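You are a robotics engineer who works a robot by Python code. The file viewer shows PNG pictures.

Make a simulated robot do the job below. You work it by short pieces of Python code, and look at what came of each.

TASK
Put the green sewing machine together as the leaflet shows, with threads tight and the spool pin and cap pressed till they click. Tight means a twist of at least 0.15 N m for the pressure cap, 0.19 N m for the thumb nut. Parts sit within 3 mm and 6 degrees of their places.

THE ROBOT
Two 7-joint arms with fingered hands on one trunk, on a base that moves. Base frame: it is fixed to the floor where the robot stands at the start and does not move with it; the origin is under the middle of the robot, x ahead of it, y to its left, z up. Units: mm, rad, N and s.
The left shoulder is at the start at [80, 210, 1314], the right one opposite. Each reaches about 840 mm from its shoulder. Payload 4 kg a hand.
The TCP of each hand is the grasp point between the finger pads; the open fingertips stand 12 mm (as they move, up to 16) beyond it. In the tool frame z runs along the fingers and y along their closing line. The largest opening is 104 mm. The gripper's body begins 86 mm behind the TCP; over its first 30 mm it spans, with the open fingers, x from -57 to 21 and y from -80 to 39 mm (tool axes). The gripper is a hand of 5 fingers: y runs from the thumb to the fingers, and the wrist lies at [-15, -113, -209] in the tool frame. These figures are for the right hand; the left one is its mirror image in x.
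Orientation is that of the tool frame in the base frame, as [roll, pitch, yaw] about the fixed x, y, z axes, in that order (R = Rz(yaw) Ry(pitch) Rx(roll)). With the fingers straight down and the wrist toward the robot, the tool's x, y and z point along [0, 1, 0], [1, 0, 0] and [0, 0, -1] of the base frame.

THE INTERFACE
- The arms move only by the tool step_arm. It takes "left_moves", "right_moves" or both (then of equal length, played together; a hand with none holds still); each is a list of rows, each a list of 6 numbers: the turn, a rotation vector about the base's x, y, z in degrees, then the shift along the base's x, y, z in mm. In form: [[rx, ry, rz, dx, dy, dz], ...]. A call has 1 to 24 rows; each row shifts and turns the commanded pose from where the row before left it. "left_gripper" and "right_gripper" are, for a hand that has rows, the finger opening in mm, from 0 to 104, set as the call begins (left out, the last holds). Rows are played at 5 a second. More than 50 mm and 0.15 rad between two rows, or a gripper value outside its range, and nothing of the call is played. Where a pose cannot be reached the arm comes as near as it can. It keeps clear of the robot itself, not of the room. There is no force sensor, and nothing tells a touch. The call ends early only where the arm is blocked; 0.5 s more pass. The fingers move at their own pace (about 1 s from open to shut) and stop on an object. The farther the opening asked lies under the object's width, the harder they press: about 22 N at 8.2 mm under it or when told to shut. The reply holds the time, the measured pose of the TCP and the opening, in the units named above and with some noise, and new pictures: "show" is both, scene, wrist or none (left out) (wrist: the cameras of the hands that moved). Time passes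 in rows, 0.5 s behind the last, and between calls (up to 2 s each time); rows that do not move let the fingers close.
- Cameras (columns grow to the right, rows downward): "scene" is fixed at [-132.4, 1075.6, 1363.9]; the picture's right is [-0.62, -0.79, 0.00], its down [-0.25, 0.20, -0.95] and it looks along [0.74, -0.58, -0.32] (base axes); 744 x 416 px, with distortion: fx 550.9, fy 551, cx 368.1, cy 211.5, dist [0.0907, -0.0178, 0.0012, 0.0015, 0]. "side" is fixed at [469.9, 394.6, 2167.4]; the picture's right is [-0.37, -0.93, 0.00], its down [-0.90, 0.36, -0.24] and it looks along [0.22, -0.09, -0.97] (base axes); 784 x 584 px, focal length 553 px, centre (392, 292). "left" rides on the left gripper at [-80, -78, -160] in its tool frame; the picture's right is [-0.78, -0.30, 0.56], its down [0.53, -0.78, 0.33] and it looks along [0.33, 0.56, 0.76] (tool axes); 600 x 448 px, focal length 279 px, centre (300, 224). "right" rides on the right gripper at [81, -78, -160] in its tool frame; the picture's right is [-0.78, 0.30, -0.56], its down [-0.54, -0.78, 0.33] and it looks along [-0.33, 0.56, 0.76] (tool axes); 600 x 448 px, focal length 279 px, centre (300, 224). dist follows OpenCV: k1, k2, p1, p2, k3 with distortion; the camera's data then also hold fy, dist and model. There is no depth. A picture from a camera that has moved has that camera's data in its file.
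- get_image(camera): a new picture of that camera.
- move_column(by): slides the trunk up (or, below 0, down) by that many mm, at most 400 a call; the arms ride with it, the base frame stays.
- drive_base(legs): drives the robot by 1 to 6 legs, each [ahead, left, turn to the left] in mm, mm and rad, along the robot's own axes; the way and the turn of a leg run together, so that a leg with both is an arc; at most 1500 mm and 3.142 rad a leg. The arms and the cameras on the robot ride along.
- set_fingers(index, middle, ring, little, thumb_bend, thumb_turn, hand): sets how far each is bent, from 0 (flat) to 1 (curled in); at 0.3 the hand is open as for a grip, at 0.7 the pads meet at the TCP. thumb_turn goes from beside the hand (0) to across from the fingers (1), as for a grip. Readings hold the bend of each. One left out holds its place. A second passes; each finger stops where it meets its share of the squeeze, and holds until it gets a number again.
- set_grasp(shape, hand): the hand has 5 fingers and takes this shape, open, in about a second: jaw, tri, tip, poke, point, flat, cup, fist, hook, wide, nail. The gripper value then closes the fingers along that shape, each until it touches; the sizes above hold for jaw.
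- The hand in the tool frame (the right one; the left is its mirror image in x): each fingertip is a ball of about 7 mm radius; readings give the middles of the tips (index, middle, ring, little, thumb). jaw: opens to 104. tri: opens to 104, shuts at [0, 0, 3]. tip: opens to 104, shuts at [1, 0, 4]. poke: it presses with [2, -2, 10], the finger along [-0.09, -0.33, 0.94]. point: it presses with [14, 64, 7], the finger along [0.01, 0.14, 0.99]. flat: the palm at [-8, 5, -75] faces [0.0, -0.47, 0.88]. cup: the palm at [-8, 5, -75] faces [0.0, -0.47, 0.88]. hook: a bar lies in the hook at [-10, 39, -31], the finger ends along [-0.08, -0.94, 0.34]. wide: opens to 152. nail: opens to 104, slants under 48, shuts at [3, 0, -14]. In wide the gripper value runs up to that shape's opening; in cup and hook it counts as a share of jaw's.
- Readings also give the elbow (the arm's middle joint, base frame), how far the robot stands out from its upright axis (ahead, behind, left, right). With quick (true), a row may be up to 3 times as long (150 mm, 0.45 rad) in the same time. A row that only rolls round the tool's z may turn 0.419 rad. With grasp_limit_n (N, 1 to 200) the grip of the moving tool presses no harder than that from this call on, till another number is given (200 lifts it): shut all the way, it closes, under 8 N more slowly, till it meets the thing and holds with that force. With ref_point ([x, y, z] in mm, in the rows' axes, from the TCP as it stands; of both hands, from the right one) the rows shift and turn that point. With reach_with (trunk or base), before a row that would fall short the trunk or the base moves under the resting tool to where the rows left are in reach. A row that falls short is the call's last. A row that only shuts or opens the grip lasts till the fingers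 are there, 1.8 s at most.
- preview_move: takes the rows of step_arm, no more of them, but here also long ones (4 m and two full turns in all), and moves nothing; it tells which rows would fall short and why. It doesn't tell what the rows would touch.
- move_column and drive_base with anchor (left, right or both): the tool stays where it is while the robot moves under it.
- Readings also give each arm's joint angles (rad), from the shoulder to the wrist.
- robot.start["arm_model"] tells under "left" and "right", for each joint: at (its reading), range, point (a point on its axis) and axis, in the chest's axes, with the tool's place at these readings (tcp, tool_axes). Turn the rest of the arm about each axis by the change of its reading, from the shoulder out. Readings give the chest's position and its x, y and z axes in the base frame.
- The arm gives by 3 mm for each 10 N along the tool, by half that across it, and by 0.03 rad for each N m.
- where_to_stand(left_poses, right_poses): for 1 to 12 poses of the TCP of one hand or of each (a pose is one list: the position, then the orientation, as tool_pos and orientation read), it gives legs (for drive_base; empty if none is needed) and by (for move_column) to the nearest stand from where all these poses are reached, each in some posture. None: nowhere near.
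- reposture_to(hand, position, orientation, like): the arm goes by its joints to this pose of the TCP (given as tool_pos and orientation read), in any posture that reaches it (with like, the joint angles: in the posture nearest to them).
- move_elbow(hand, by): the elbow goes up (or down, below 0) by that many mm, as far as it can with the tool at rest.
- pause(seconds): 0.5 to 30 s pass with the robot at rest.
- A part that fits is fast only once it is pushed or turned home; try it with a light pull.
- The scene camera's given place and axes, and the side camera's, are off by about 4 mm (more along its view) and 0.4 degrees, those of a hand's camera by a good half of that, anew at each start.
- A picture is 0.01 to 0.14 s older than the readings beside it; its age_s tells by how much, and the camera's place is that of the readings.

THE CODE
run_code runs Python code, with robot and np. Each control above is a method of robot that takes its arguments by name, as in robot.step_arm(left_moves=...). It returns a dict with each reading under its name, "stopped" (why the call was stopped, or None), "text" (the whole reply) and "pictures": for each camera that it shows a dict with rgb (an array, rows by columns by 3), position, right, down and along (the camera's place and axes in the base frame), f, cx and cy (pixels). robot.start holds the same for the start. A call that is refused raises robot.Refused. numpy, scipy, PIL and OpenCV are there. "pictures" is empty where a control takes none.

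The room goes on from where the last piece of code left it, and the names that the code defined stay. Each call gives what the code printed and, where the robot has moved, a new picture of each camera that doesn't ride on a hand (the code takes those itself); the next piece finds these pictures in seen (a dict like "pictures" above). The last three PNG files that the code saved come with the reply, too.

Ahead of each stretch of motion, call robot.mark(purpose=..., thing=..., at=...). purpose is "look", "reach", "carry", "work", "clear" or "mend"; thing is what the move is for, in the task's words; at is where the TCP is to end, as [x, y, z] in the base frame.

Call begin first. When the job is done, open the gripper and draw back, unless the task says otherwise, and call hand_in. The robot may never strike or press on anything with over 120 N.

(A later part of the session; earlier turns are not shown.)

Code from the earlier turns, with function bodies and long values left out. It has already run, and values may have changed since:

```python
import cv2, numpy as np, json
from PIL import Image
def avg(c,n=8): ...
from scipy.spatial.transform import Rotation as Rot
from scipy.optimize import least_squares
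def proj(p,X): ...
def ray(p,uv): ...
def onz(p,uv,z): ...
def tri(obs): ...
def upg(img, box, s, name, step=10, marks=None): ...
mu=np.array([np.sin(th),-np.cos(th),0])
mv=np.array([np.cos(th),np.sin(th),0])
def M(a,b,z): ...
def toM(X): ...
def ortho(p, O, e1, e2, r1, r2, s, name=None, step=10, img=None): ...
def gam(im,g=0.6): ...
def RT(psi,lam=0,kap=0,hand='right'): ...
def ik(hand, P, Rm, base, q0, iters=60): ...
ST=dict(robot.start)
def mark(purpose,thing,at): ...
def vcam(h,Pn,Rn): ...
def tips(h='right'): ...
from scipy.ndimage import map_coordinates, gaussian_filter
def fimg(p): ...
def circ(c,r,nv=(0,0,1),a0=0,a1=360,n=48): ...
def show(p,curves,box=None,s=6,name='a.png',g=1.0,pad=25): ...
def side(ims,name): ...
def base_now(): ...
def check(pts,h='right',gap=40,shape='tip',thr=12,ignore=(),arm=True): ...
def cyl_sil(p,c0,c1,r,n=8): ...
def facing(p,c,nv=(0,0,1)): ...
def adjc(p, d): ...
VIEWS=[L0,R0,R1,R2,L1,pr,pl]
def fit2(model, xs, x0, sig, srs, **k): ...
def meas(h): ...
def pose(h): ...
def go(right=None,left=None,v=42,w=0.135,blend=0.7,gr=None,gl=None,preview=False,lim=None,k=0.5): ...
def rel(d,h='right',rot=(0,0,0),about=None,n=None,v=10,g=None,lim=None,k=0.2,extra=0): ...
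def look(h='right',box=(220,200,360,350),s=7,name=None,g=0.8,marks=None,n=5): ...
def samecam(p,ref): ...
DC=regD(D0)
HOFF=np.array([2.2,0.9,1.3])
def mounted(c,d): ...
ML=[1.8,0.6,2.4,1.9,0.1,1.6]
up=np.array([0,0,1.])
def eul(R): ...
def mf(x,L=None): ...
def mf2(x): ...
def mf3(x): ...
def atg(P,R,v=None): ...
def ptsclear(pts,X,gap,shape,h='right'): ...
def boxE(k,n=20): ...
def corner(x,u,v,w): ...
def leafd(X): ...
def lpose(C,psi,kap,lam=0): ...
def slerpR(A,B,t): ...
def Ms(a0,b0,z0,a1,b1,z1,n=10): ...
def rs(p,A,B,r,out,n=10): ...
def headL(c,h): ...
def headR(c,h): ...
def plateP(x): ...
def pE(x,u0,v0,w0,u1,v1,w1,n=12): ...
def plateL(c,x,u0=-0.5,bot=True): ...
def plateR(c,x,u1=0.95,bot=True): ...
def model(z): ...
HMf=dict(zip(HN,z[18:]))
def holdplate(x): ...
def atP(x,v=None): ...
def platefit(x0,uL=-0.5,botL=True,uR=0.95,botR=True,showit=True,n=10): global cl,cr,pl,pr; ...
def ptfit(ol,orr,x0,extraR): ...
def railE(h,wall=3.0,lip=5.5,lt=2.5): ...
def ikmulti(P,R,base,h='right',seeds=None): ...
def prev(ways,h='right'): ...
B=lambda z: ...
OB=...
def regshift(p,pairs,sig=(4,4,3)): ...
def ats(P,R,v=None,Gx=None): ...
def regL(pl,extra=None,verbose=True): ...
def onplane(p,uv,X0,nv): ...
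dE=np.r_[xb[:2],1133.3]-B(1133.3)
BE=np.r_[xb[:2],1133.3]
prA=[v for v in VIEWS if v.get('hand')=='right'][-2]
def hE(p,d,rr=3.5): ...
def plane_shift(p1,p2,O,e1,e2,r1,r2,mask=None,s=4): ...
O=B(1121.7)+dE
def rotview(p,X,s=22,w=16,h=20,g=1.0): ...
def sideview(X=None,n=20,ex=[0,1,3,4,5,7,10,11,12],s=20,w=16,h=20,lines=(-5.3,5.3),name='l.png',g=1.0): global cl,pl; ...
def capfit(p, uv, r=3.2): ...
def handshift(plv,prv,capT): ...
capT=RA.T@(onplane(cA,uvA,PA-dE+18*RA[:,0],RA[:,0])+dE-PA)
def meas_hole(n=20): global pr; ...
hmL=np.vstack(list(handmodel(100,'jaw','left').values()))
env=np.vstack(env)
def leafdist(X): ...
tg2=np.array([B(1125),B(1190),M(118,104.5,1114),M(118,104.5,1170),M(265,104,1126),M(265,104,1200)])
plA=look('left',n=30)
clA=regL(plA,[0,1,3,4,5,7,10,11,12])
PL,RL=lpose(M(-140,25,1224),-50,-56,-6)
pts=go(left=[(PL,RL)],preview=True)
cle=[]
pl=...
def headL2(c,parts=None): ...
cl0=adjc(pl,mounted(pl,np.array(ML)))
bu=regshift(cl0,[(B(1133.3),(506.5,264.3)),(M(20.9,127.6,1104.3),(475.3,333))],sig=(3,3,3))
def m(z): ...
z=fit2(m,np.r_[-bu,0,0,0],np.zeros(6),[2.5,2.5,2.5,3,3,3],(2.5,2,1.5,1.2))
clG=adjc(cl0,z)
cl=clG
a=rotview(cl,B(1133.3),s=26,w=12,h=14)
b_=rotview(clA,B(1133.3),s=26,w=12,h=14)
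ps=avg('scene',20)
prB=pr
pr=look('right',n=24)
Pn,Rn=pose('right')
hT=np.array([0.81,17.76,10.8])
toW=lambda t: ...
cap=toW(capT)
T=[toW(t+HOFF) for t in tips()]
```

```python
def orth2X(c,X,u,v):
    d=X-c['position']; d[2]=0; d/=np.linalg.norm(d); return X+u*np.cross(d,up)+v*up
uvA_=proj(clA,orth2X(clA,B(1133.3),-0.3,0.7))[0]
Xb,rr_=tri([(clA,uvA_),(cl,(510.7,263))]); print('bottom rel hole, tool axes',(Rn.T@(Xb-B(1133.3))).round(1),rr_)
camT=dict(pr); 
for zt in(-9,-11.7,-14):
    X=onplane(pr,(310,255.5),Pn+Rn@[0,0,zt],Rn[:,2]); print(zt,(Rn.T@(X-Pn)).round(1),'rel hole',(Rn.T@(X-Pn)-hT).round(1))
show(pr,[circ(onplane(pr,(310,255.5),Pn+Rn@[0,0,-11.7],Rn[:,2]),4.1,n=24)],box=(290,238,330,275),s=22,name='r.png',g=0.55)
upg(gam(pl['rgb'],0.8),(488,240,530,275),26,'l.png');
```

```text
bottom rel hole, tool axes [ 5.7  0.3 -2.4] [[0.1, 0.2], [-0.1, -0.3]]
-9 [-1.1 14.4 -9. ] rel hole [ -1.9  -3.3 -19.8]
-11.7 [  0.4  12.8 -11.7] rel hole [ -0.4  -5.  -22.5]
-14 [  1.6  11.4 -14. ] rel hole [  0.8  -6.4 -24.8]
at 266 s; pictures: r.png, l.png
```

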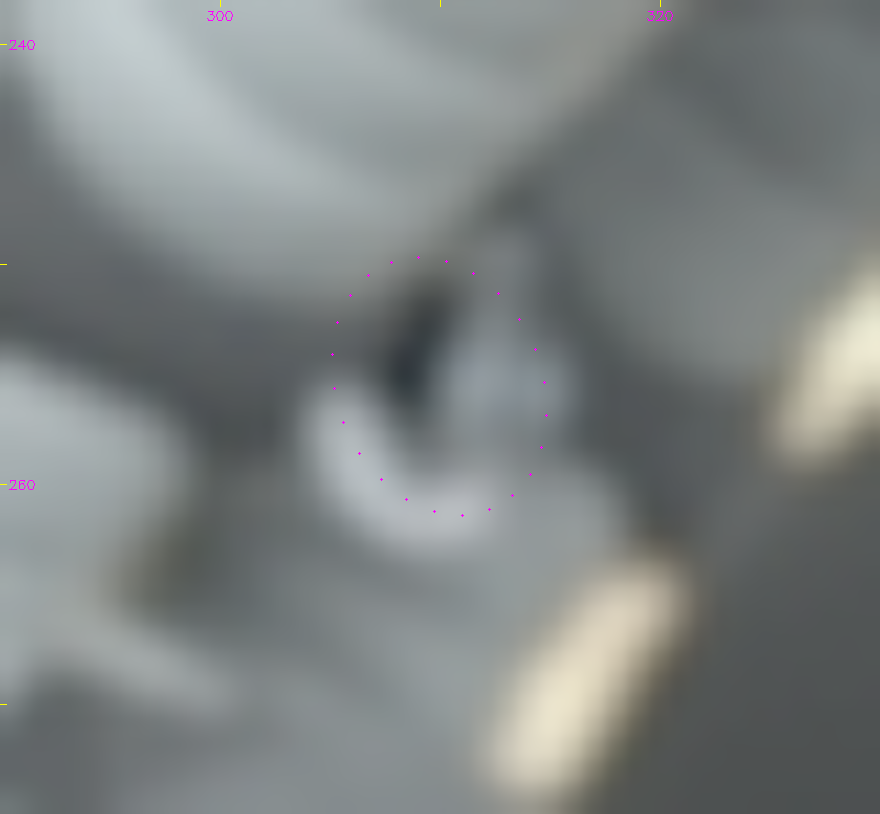

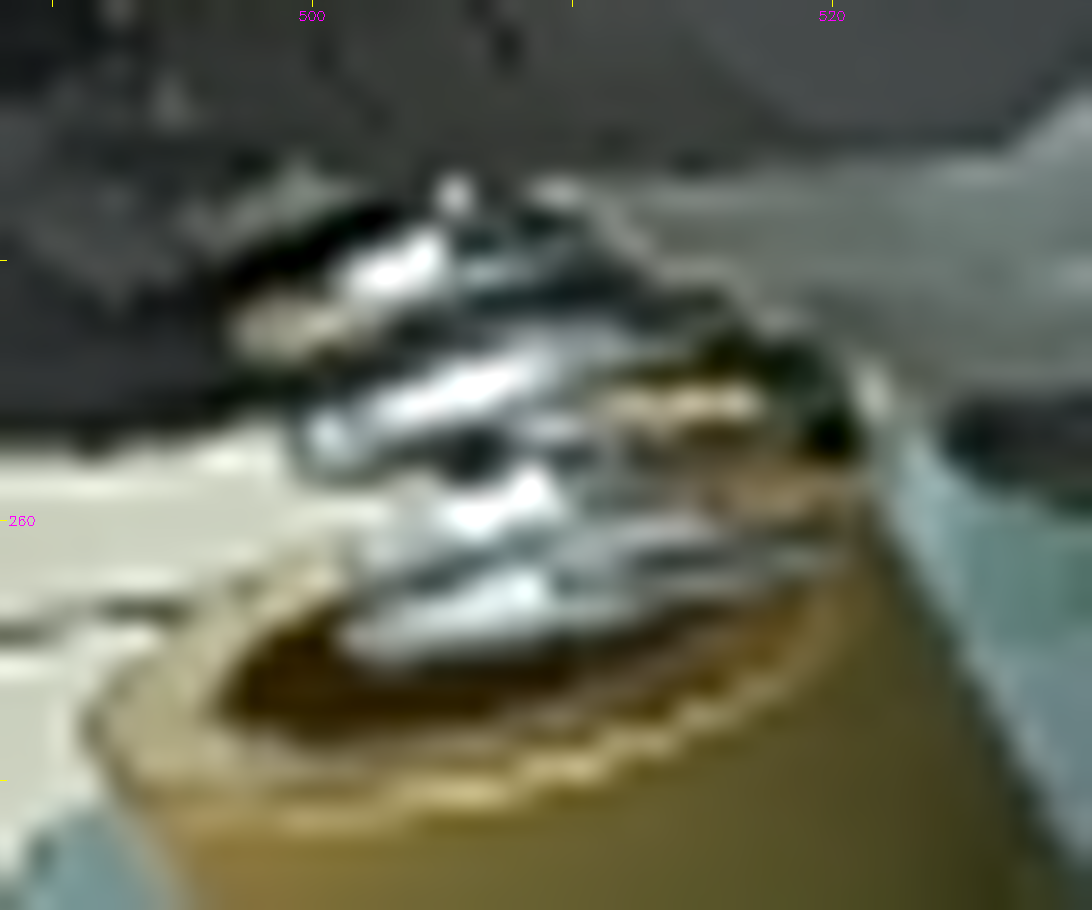

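```python
sb=hT+np.array([5.7,0.3,-1.85]); st=np.array([1.3,11.7,-13.3]); ax=(st-sb)/np.linalg.norm(st-sb); print(sb,np.linalg.norm(st-sb),np.degrees(np.arccos(-ax[2])))
def align(axT,psi,frac=1.0):
    R0=RT(psi); a=R0@axT; w=np.cross(a,up); ang=np.arcsin(np.linalg.norm(w)); return Rot.from_rotvec(w/np.linalg.norm(w)*ang*frac).as_matrix()@R0
for frac in(0.6,0.8,1.0):
  for psi in(45,58,70,82):
    R2=align(ax,psi,frac); P2=BE-R2@sb
    q,e,el=ik('right',P2,R2,base_now(),ST['right_joint angles'],300); print(frac,psi,round(e,4),q.round(2))
```

```text
[ 6.51 18.06  8.95] 23.720375207825022 20.27964245675426
0.6 45 0.0 [-0.54  1.44 -0.88  0.73  0.68 -1.48  0.26]
0.6 58 0.0 [-0.51  1.43 -0.86  0.73  0.78 -1.43  0.01]
0.6 70 0.0 [-0.49  1.44 -0.85  0.7   0.88 -1.4  -0.24]
0.6 82 0.0 [-0.49  1.46 -0.82  0.62  0.98 -1.39 -0.51]
0.8 45 0.0001 [-0.6   1.49 -0.9   0.61  0.68 -1.5   0.22]
0.8 58 0.0 [-0.56  1.47 -0.89  0.64  0.77 -1.45 -0.01]
0.8 70 0.0 [-0.53  1.47 -0.88  0.63  0.86 -1.42 -0.25]
0.8 82 0.0 [-0.53  1.48 -0.85  0.58  0.94 -1.41 -0.5 ]
1.0 45 0.0 [-0.67  1.54 -0.92  0.47  0.68 -1.5   0.18]
1.0 58 0.0002 [-0.62  1.52 -0.92  0.54  0.75 -1.47 -0.04]
1.0 70 0.0001 [-0.58  1.51 -0.91  0.56  0.83 -1.44 -0.26]
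1.0 82 0.0 [-0.57  1.51 -0.89  0.54  0.91 -1.42 -0.5 ]
at 266 s; pictures: none, as the robot has not moved
```

```python
for X in([606,45,888],[640,30,888],[830,80,888]):
  for psi in(-40,-15,10,35,58):
    R2=align(ax,psi,1.0); P2=np.array(X)-R2@sb
    q,e,el=ikmulti(P2,R2,base_now(),seeds=[[0.7,0.3,0.1,1.6,0.6,-1.6,-1.1],[0.3,0.3,0,1.6,0,-1.5,0]]); print(X,psi,round(e,4),q.round(2),el.round())
pc=samecam(avg('side',8),DC)
im=ortho(pc,np.array([0,0,886.]),np.array([0,-1.,0]),np.array([1.,0,0]),(-200,240),(520,930),2.5,'c.png',step=20)
```

```text
[606, 45, 888] -40 0.0 [ 0.05  0.23 -0.31  1.67 -0.36 -1.82  0.77] [ 307.   35. 1018.]
[606, 45, 888] -15 0.0 [ 0.15  0.14 -0.34  1.77 -0.3  -1.65  0.33] [ 278.   34. 1015.]
[606, 45, 888] 10 0.0 [ 0.22  0.07 -0.3   1.84 -0.14 -1.52 -0.18] [ 259.   37. 1014.]
[606, 45, 888] 35 0.0 [ 0.3   0.07 -0.26  1.84  0.08 -1.49 -0.7 ] [ 257.   38. 1014.]
[606, 45, 888] 58 0.0 [ 0.37  0.11 -0.24  1.8   0.28 -1.56 -1.15] [ 269.   34. 1014.]
[640, 30, 888] -40 0.0 [ 0.06  0.33 -0.26  1.55 -0.34 -1.78  0.74] [ 335.   34. 1024.]
[640, 30, 888] -15 0.0 [ 0.14  0.24 -0.28  1.66 -0.26 -1.62  0.29] [ 308.   31. 1019.]
[640, 30, 888] 10 0.0 [ 0.22  0.19 -0.26  1.72 -0.1  -1.5  -0.21] [ 292.   31. 1016.]
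[640, 30, 888] 35 0.0 [ 0.3   0.18 -0.24  1.72  0.12 -1.48 -0.72] [ 290.   29. 1016.]
[640, 30, 888] 58 0.0002 [ 0.37  0.23 -0.23  1.67  0.31 -1.55 -1.17] [ 302.   22. 1018.]
[830, 80, 888] -40 0.0 [-0.16  1.06 -0.13  0.39 -0.31 -1.39  0.9 ] [ 505.   82. 1150.]
[830, 80, 888] -15 0.0 [-0.09  0.91 -0.19  0.67 -0.21 -1.33  0.45] [ 480.   61. 1114.]
[830, 80, 888] 10 0.0001 [-0.01  0.83 -0.23  0.8  -0.04 -1.25 -0.04] [ 465.   42. 1098.]
[830, 80, 888] 35 0.0001 [ 0.07  0.82 -0.26  0.83  0.19 -1.2  -0.56] [ 461.   25. 1096.]
[830, 80, 888] 58 0.0001 [ 0.12  0.86 -0.28  0.75  0.4  -1.22 -1.04] [ 470.   13. 1105.]
at 266 s; pictures: c.png
```

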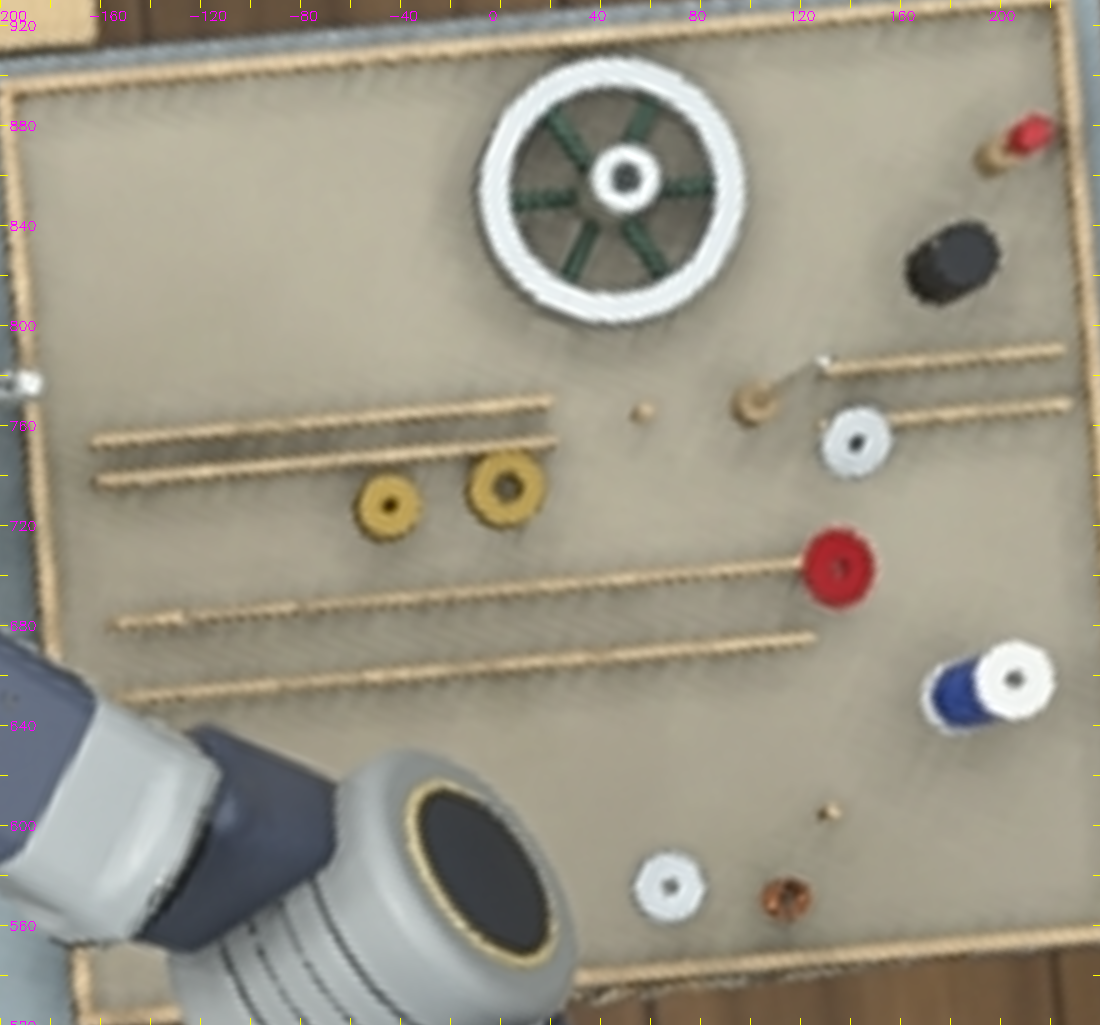

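```python
mark('mend','presser spring',[604,-130,905])
rel([0,0,14],n=3,k=0.5)
pr=look('right',n=24); pl=look('left',n=30); Pn,Rn=pose('right')
def regL2(pl,keys=('bbase','bs0','bs1','backtop','rail','ptop'),verbose=True):
    cl0=samecam(pl,clG)
    def m(z):
        c=adjc(cl0,z); E=headL2(c); return [(c,E[k]) for k in keys]
    z=fit2(m,np.zeros(6),np.zeros(6),[.4,.4,.4,1.2,1.2,1.2],(2,1.5,1.2))
    if verbose: print('L',z.round(1),fit2.info)
    return adjc(cl0,z)
cl=regL2(pl,('bbase','bs0','bs1','backtop','rail'))
upg(gam(pl['rgb'],0.8),(470,200,545,275),14,'l.png')
upg(gam(pr['rgb'],0.55),(255,232,335,300),13,'r.png'); print(tips())
```

```text
est [ 685.9  488.1 1159.8] dev [ 0.5 -0.5 -0.1] [-0.01  0.    0.06] gap 0.0
L [-0.1  0.  -0.2  0.5  0.6 -0.1] (40, 0.17)
[[  7.7   4.2   3.5]
 [ -9.5   7.2   2.9]
 [-25.6  -5.9 -59.6]
 [-37.2  -6.7 -66.7]
 [  0.4  -2.2   1.3]]
at 267 s; pictures: scene, side, l.png, r.png
```

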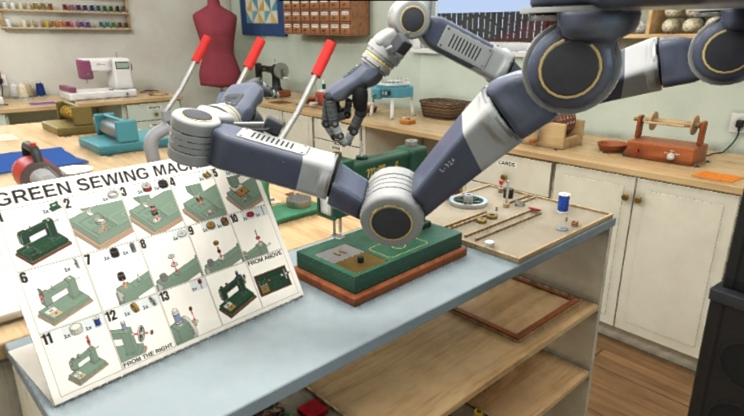

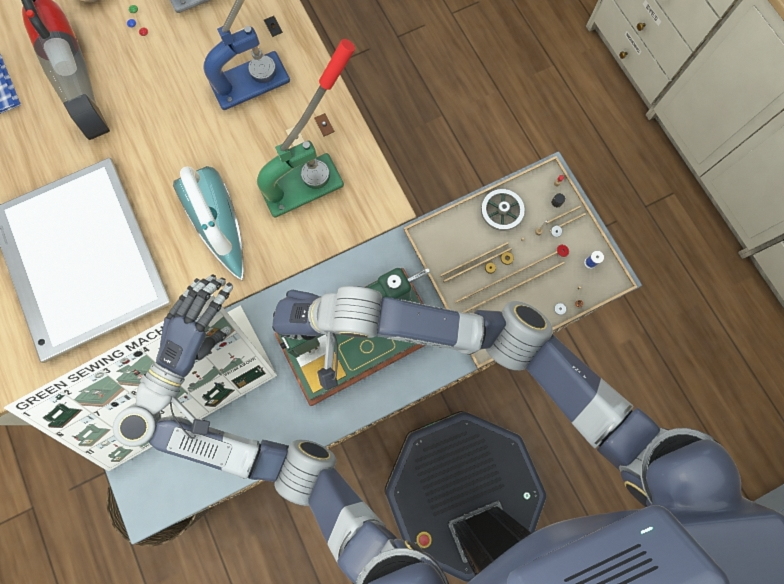

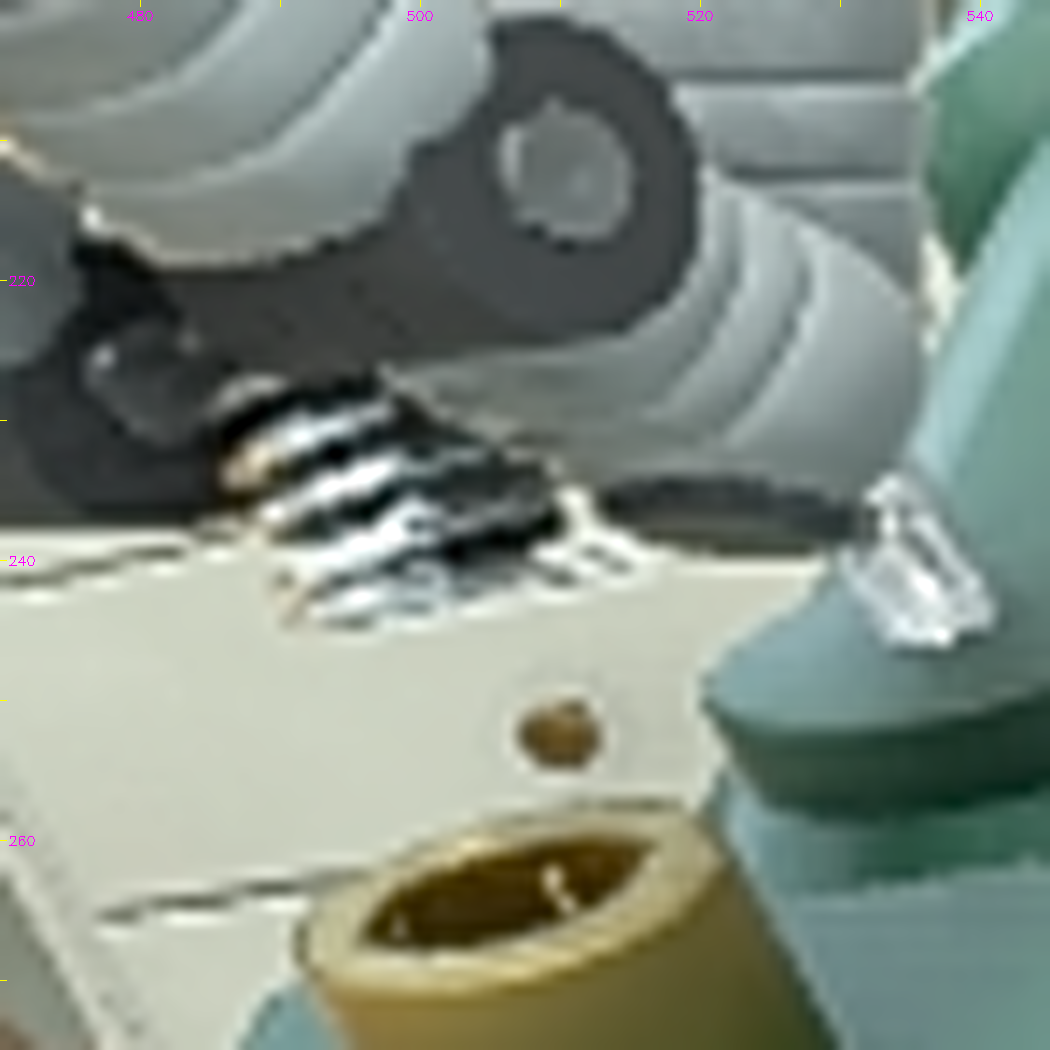

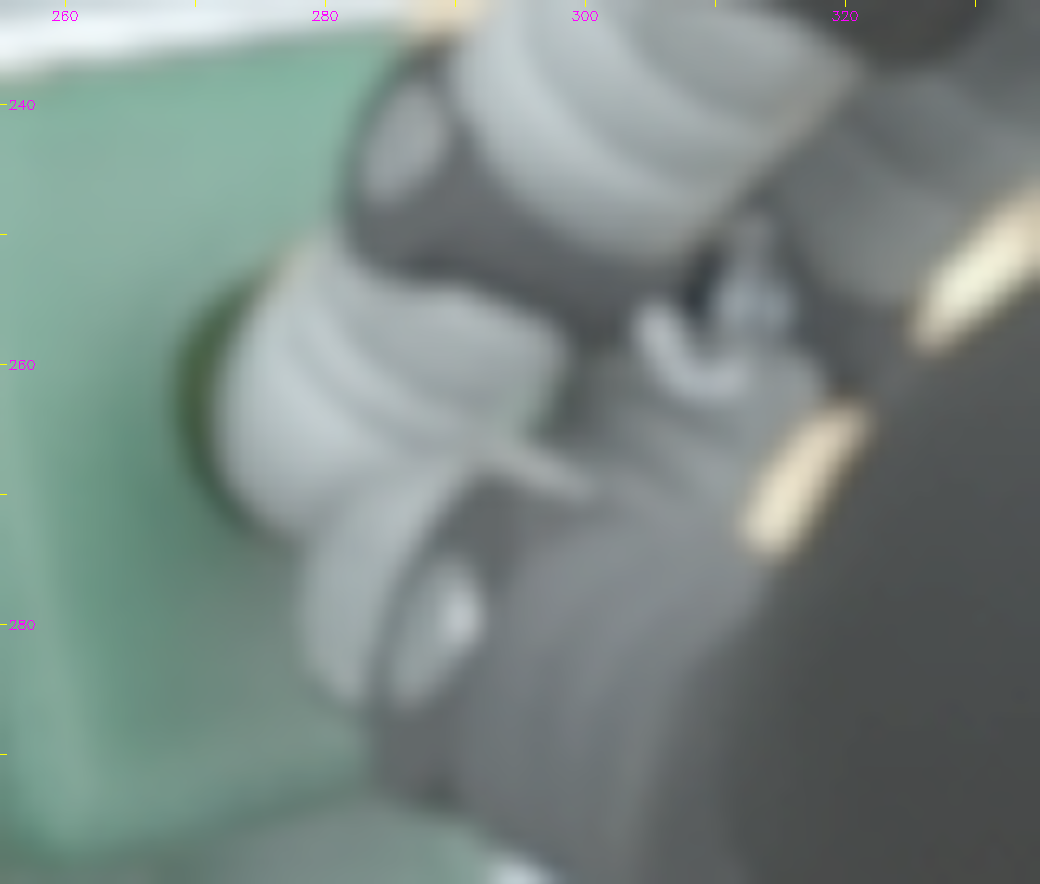

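```python
plOld=[v for v in VIEWS if v.get('hand')=='left'][-2]
# calibrate the cap with the previous picture, then carry the lower end over by its shift relative to the cap
capT2=Rn.T@(tri([(clA,capfit(plA,proj(clA,toW(capT))[0])),(clG,(522.7,234.2))])[0]-B(1133.3))+hT; print(capT2)
d=plane_shift(prA,pr,O,mu,mv,(-32,30),(-28,-9)); uvr=proj(pr,O+d[0]*mu+d[1]*mv)[0]
o=least_squares(lambda e:np.r_[proj(cl,Pn+Rn@capT2-dE-e)[0]-(510.6,212.4),proj(pr,O+e)[0]-uvr],np.zeros(3)); e=o.x; print(e.round(2),o.fun.round(2))
X0=Pn+Rn@sb-dE-e; dr=ray(cl,(499.5,242.5)); X1=cl['position']+dr*((X0-cl['position'])@dr)
sb2=Rn.T@(X1+dE+e-Pn); print(sb,sb2)
st2=Rn.T@(onplane(pr,(309.6,255.7),Pn+Rn@[0,0,sb2[2]-20.8],Rn[:,2])-Pn); ax=(st2-sb2)/np.linalg.norm(st2-sb2); print(st2,np.linalg.norm(st2-sb2),ax)
sbot=sb2-0.55*ax
Rp=align(ax,55,1.0); PG=np.array([601.7,-129.3,896])
way=[ats(B(1185)+20*mu-10*mv,Rn,25,sbot),ats(M(220,30,1195),slerpR(Rn,Rp,0.3),None,sbot),ats([600,30,1070],slerpR(Rn,Rp,0.9),None,sbot),ats(PG+[0,0,32],Rp,None,sbot)]
pts=go(right=way,preview=True); check(pts['right'][1:],gap=2,shape='tri',thr=20,ignore=('pspring',)); check([ats(PG-[0,0,8],Rp,None,sbot)],gap=2,shape='tri',thr=15,ignore=('pspring',))
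```

```text
[19.029 11.185 -9.047]
[-1.28 -0.25  1.77] [-0. -0.  0. -0.]
[ 6.51 18.06  8.95] [ 6.375 17.955  8.455]
[  0.979  12.061 -12.345] 22.282310465165896 [-0.242 -0.265 -0.933]
20 every row is in reach
right 
clear 19 ikerr 0.0 {} [ 1.37  0.5  -0.95  1.66  0.73 -1.6  -1.28]
clear 1 ikerr 0.0 {'index/table': (np.float64(6.1), 0), 'thumb/table': (np.float64(10.2), 0), 'others/table': (np.float64(8.9), 0)} [ 1.37  0.42 -0.95  1.59  0.66 -1.52 -1.37]
at 267 s; pictures: scene, side
```

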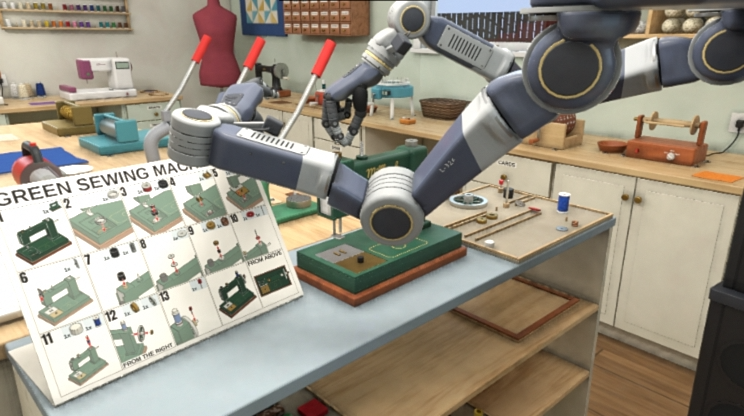

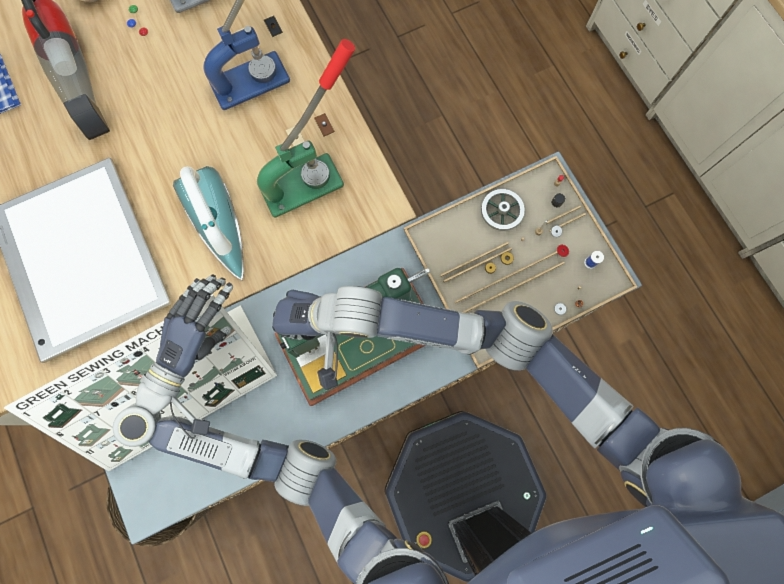

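```python
go(right=way,k=0.5); print(tips())
pr=look('right',n=24); Pn,Rn=pose('right')
upg(gam(pr['rgb'],0.8),(170,190,350,330),6,'r.png',marks=proj(pr,[PG,PG-[0,0,11],OB['disc2'],OB['tspring']]))
ps=avg('scene',24); upg(ps['rgb'],(540,185,600,240),16,'s.png',marks=proj(ps,[PG,Pn+Rn@sbot]));
```

```text
right n 20 at [ 597.  -143.2  942.4] err [ 0.9  0.3 -0.4] [0.41 0.01 0.07] gap 0.0 q [ 1.54  0.73 -1.32  1.67  0.95 -1.42 -1.12] elb [ 242. -153. 1087.]
[[  7.7   4.2   3.5]
 [ -9.5   7.2   2.9]
 [-25.6  -5.9 -59.6]
 [-37.2  -6.7 -66.7]
 [  0.4  -2.2   1.3]]
at 272 s; pictures: scene, side, r.png, s.png
```

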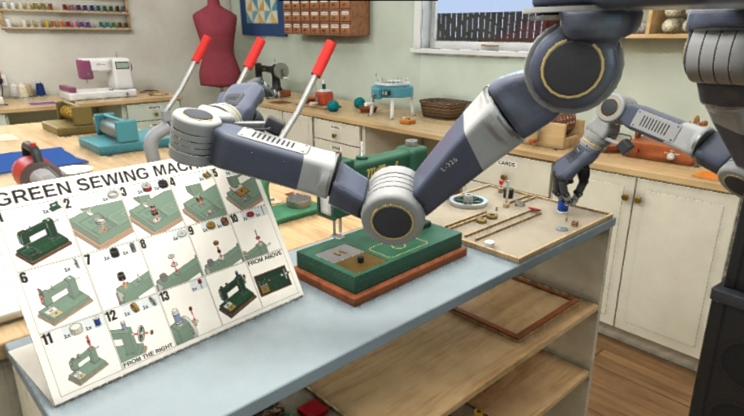

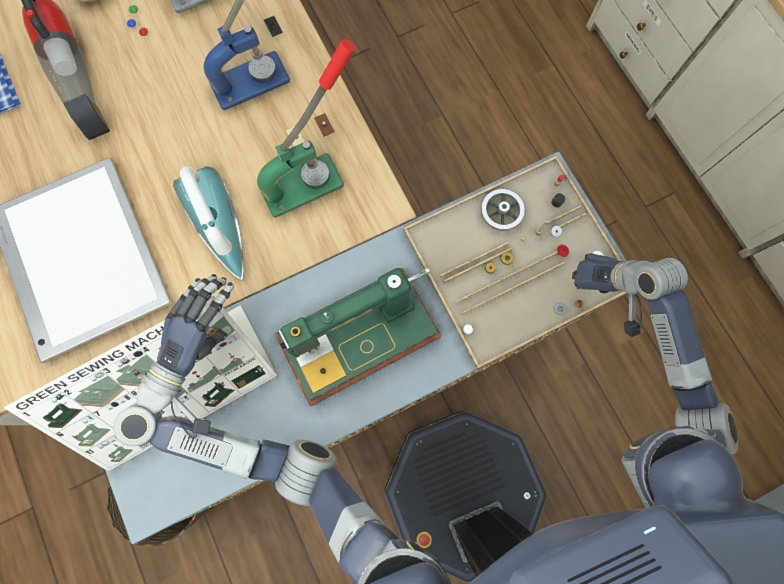

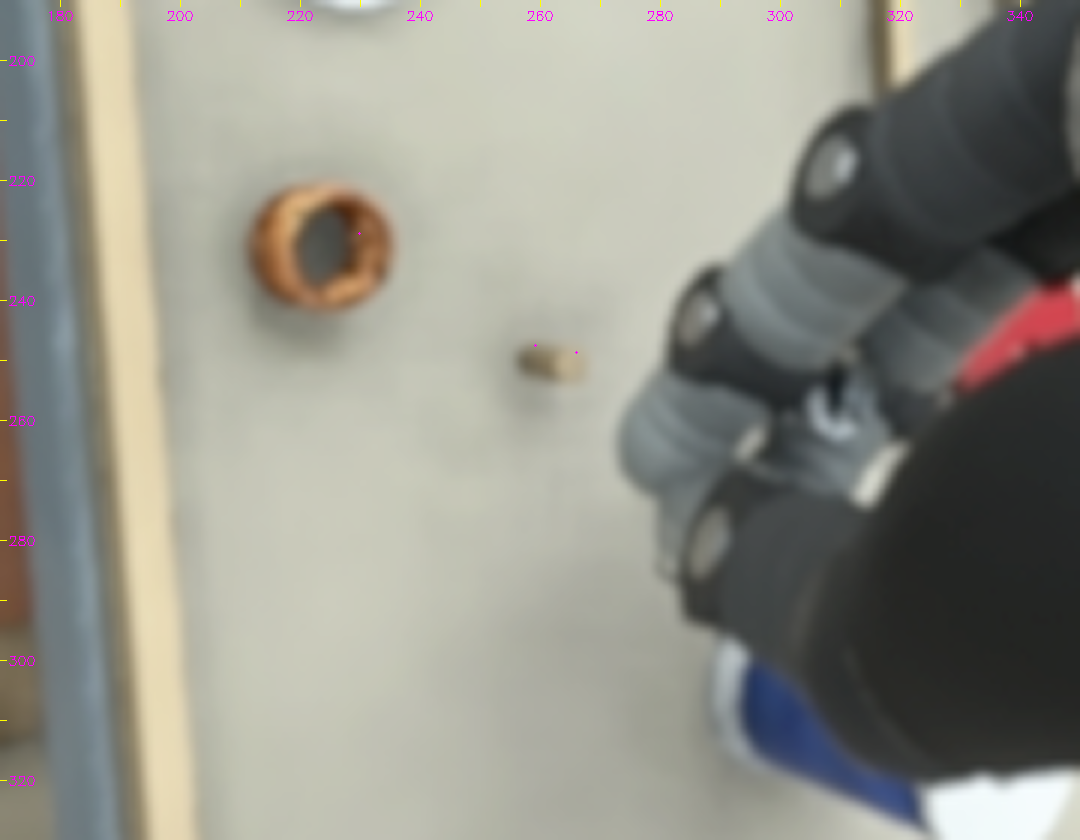

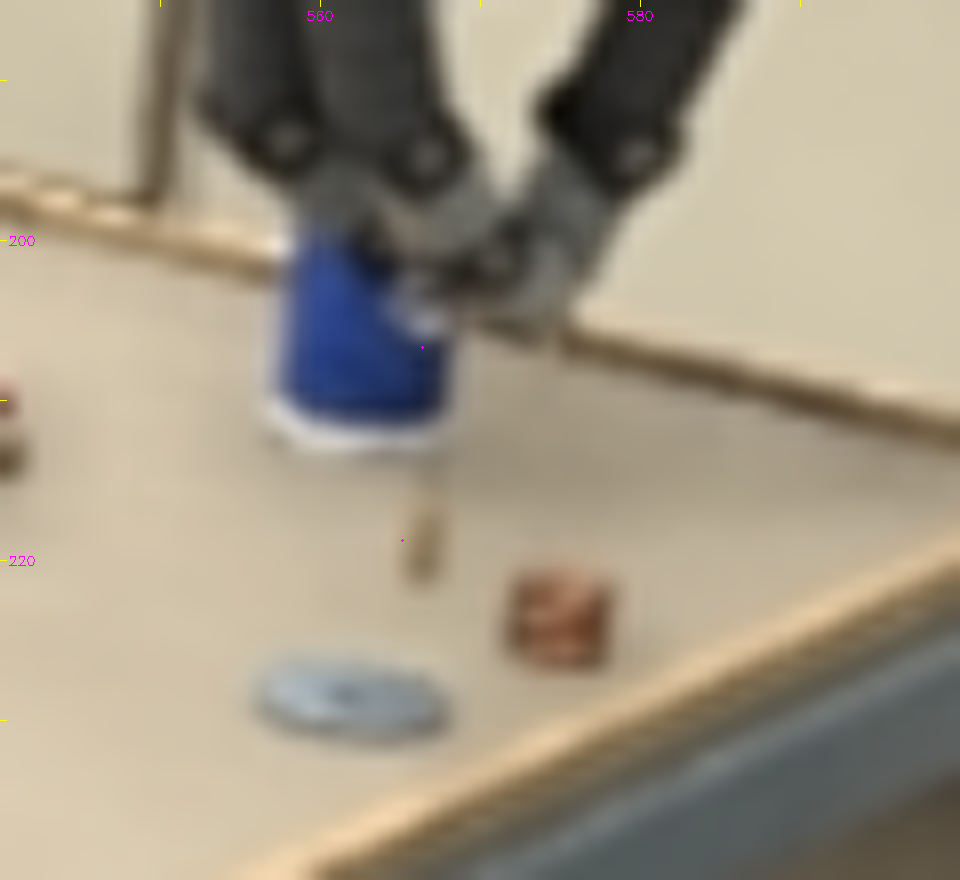

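```python
pS=[v for v in VIEWS if v.get('hand')=='right' and abs(v['tool'][0][2]-944.3)<1 and abs(v['tool'][0][0]-606)<2][-1]
def blob(p,uv,r=4,sign=-1):
    g=fimg(p).mean(2); c=np.array(uv,float)
    for it in range(6):
        y,x=np.mgrid[int(c[1])-r-2:int(c[1])+r+3,int(c[0])-r-2:int(c[0])+r+3]; dd=np.hypot(x+0.5-c[0],y+0.5-c[1]); v=g[y,x]; bg=np.median(v[(dd>r)&(dd<r+1.5)])
        w=np.clip(sign*(v-bg),0,None)*(dd<r); w=np.clip(w-0.3*w.max(),0,None); c=np.array([(w*(x+0.5)).sum(),(w*(y+0.5)).sum()])/w.sum()
    return c
ims=[]
F={}
for k,r_ in(('disc2',6),('nut',3),('collar',4),('spool',5)):
    X=np.array(OB[k])+[-2.1,1.4,0]; u1=blob(pS,proj(pS,X)[0],r_); X1=onz(pS,u1,X[2]); u2=blob(pr,proj(pr,X1)[0],r_); F[k]=(X1,u2); print(k,X1.round(1),u2.round(1),(proj(pr,X1)[0]-u2).round(1))
upg(gam(pr['rgb'],0.9),(0,0,600,448),2,'r.png',marks=[v[1] for v in F.values()])
side([upg(gam(pr['rgb'],1.2),(250,240,275,262),22,None),upg(gam(pr['rgb'],0.6),(298,244,323,266),22,None)],'a.png')
```

```text
disc2 [572.1 -66.5 887.5] [228.3 173. ] [ 0.7 -3.4]
nut [723.2  47.6 894.3] [361.   84.3] [ 0.8 -2.5]
collar [730.8   0.2 893. ] [363.7 129.2] [ 0.6 -2.3]
spool [ 649.2 -182.6  933.7] [341.6 296.4] [-3.6 16.9]
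at 272 s; pictures: r.png, a.png
```

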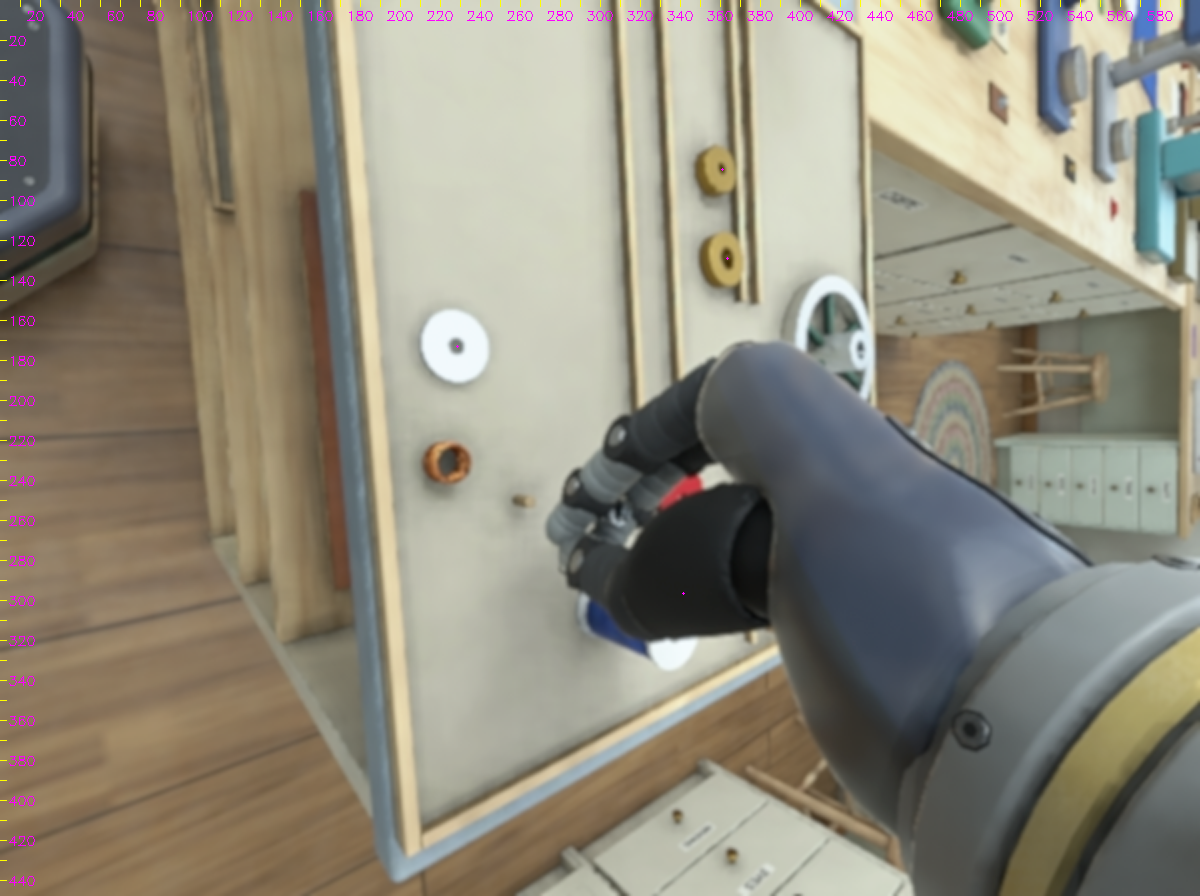

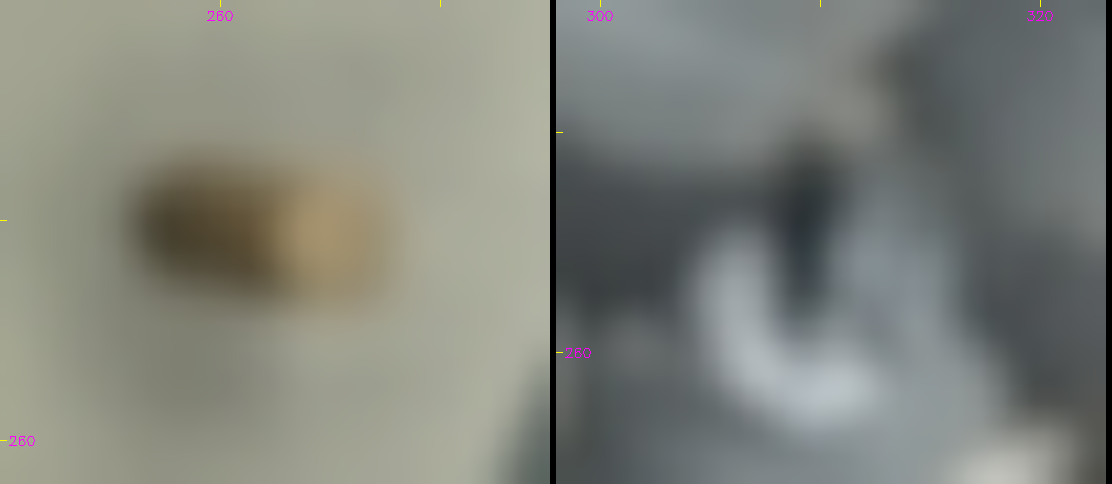

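```python
d=regshift(pr,[F[k] for k in('disc2','nut','collar')],sig=(3,3,1.5))
for dz in(d[2],):
    pb=onz(pr,(258.9,250.1),885+dz); print('base',pb.round(2)); 
    pt=onplane(pr,(264.9,250.9),pb,np.r_[(pb-pr['position'])[:2],0]); print('top',pt.round(2))
sbW=Pn+Rn@sbot; print('spring bottom',sbW.round(2))
# scene camera: relative place of the peg's top and the spring's end
us=blob(ps,(566.3,204.8),2,1); up_=blob(ps,(566.5,219.5),3,-1); print(us,up_,proj(ps,[sbW+[0,0,3],pb+[0,0,4.5]]).round(2))
print((proj(ps,pb+[1,0,0])-proj(ps,pb)).round(2),(proj(ps,pb+[0,1,0])-proj(ps,pb)).round(2),(proj(ps,pb+[0,0,1])-proj(ps,pb)).round(2))
```

```text
shift [-0.3 -2.5 -0.6] sd [0.8 0.5 0.9] [-0.  -0.1  0.1 -0.1  0.   0. ]
base [ 601.76 -131.59  884.44]
top [ 601.81 -131.35  894.11]
spring bottom [ 602.15 -129.09  927.86]
[566.434 204.924] [566.734 219.124] [[566.52 205.55]
 [565.32 221.21]]
[[-0.36 -0.11]] [[-0.24  0.08]] [[ 0.05 -0.37]]
at 272 s; pictures: none, as the robot has not moved
```

```python
ps=avg('scene',40)
Xc=Pn+Rn@capT2
tray=[pb+[0,0,4.8],F['disc2'][0]+d,np.array(OB['tspring'])+[-2.6,0.6,-5.4]+d]
im=upg(gam(ps['rgb'],0.7),(552,188,584,232),24,None,marks=proj(ps,[Xc,sbW]+tray)); Image.fromarray(im).save('s.png')
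print(proj(ps,[Xc,sbW]+tray).round(2))
print(blob(ps,(571,201.3),2,1),blob(ps,(566.6,219.2),3,-1),blob(ps,(562,228.8),7,-1),blob(ps,(575,223.7),5,-1))
pc=samecam(avg('side',16),DC); show(pc,[circ(Pn+Rn@(tips()[i]+HOFF),7.3,n=16) for i in(0,4)]+[circ(pb+[0,0,5],2.4,n=8)],box=(560,260,610,312),s=18,name='c.png');
```

```text
[[570.8  202.76]
 [566.38 206.69]
 [565.33 221.09]
 [561.03 230.68]
 [574.17 226.15]]
[571.464 195.355] [566.733 219.127] [569.094 238.862] [575.09  224.243]
at 272 s; pictures: s.png, c.png
```

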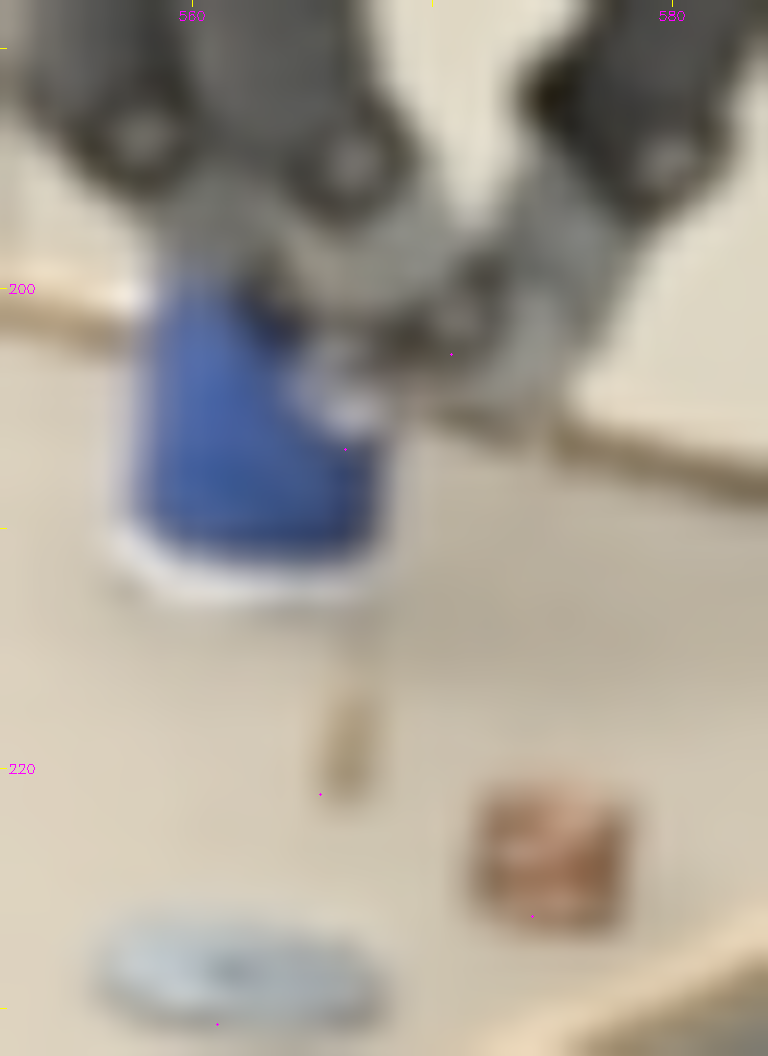

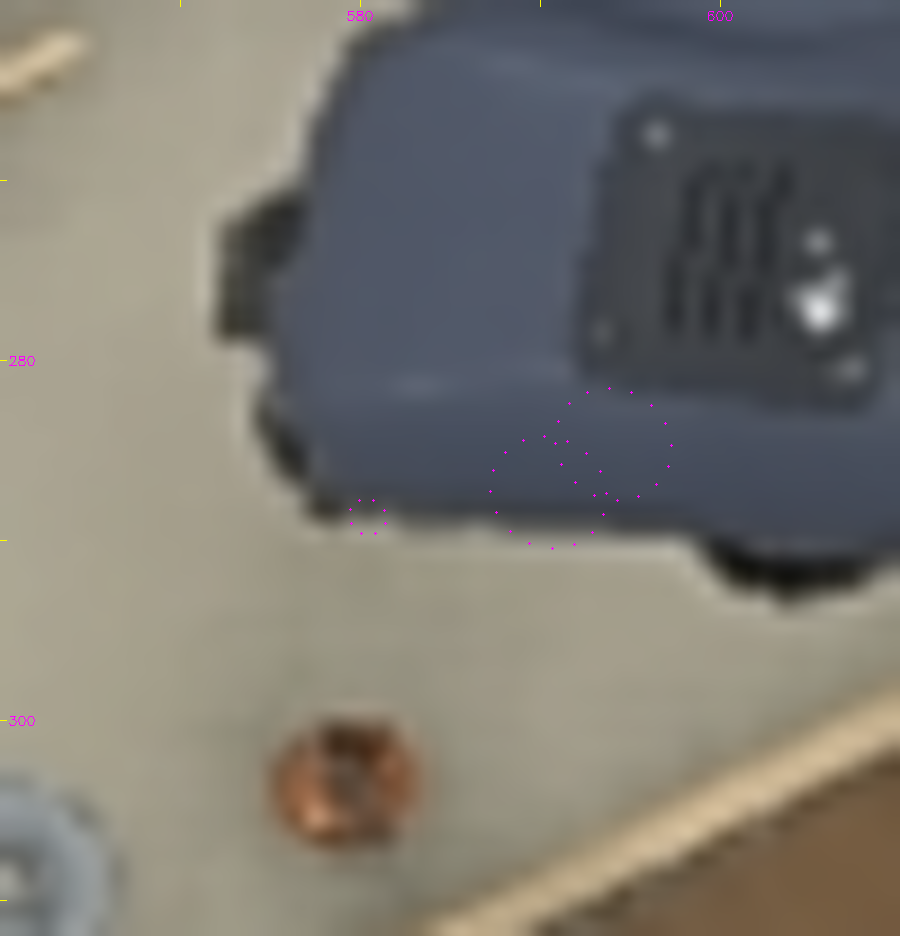

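```python
PGa=np.array([600.7,-131.7,895.5]); prP=pr; psP=ps
go(right=[ats(PGa+[0,0,12],Rp,12,sbot),ats(PGa+[0,0,3.5],Rp,5,sbot)],k=0.0,blend=0.4)
ex,ey=np.array([1.,0,0]),np.array([0,1.,0])
def pegnow(n=30):
    global pr,ps
    pr=look('right',n=16); ps=avg('scene',n); Pn,Rn=pose('right')
    Ot=np.array([568.,-92,890]); d=plane_shift(prP,pr,Ot,ex,ey,(-20,25),(-40,45),s=3); uvr=proj(pr,Ot+[d[0],d[1],0])[0]
    uvc=capfitS(ps,proj(ps,Pn+Rn@capT2)[0]+[0.3,-1.55])
    # e: extra offset of the tray in the EST frame, relative to the first look
    o=least_squares(lambda e:np.r_[(proj(pr,Ot+e)[0]-uvr)/0.2,(proj(ps,Pn+Rn@capT2-e)[0]-proj(psP,XcP)[0]-(uvc-uvcP))/0.12,e/1.5],np.zeros(3))
    rel_=PGa+o.x-(Pn+Rn@sbot); print('peg top - spring end',rel_.round(2),o.fun[:4].round(1)); return rel_
def capfitS(p,uv):
    # match the finger joint's neighbourhood to the first scene picture
    g0=psP['f32']; g1=p['f32']; u0=proj(psP,XcP)[0]+[0.3,-1.55]; y,x=np.mgrid[-9:1.1:0.5,-4:5.1:0.5]; m=(np.hypot(x,y)<2.2)|(np.hypot(x+4.5,y+6.5)<2.3)
    sm=lambda g,c:np.concatenate([map_coordinates(g[...,k],[c[1]+y[m]-0.5,c[0]+x[m]-0.5],order=3) for k in range(3)])
    A=sm(g0,u0); A=(A-A.mean())/A.std()
    def f(c): Bq=sm(g1,c); return (Bq-Bq.mean())/Bq.std()-A
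    return least_squares(f,uv,diff_step=1e-4).x
XcP=Xc; uvcP=proj(psP,XcP)[0]+[0.3,-1.55]
rel_=pegnow()
upg(gam(ps['rgb'],0.7),(552,198,584,232),28,'s.png'); upg(gam(pr['rgb'],0.7),(240,225,335,300),10,'r.png',marks=proj(pr,[PGa,PGa-[0,0,9.7]]));
```

```text
right n 5 at [ 595.4 -146.   914.3] err [ 0.3 -0.1  0.5] [-0.    0.38  0.03] gap 0.0 q [ 1.56  0.68 -1.36  1.62  0.91 -1.37 -1.16] elb [ 238. -144. 1078.]
peg top - spring end [ 0.43  0.42 -4.45] [-0.5  0.2  0.8  0.8]
at 274 s; pictures: scene, side, s.png, r.png
```

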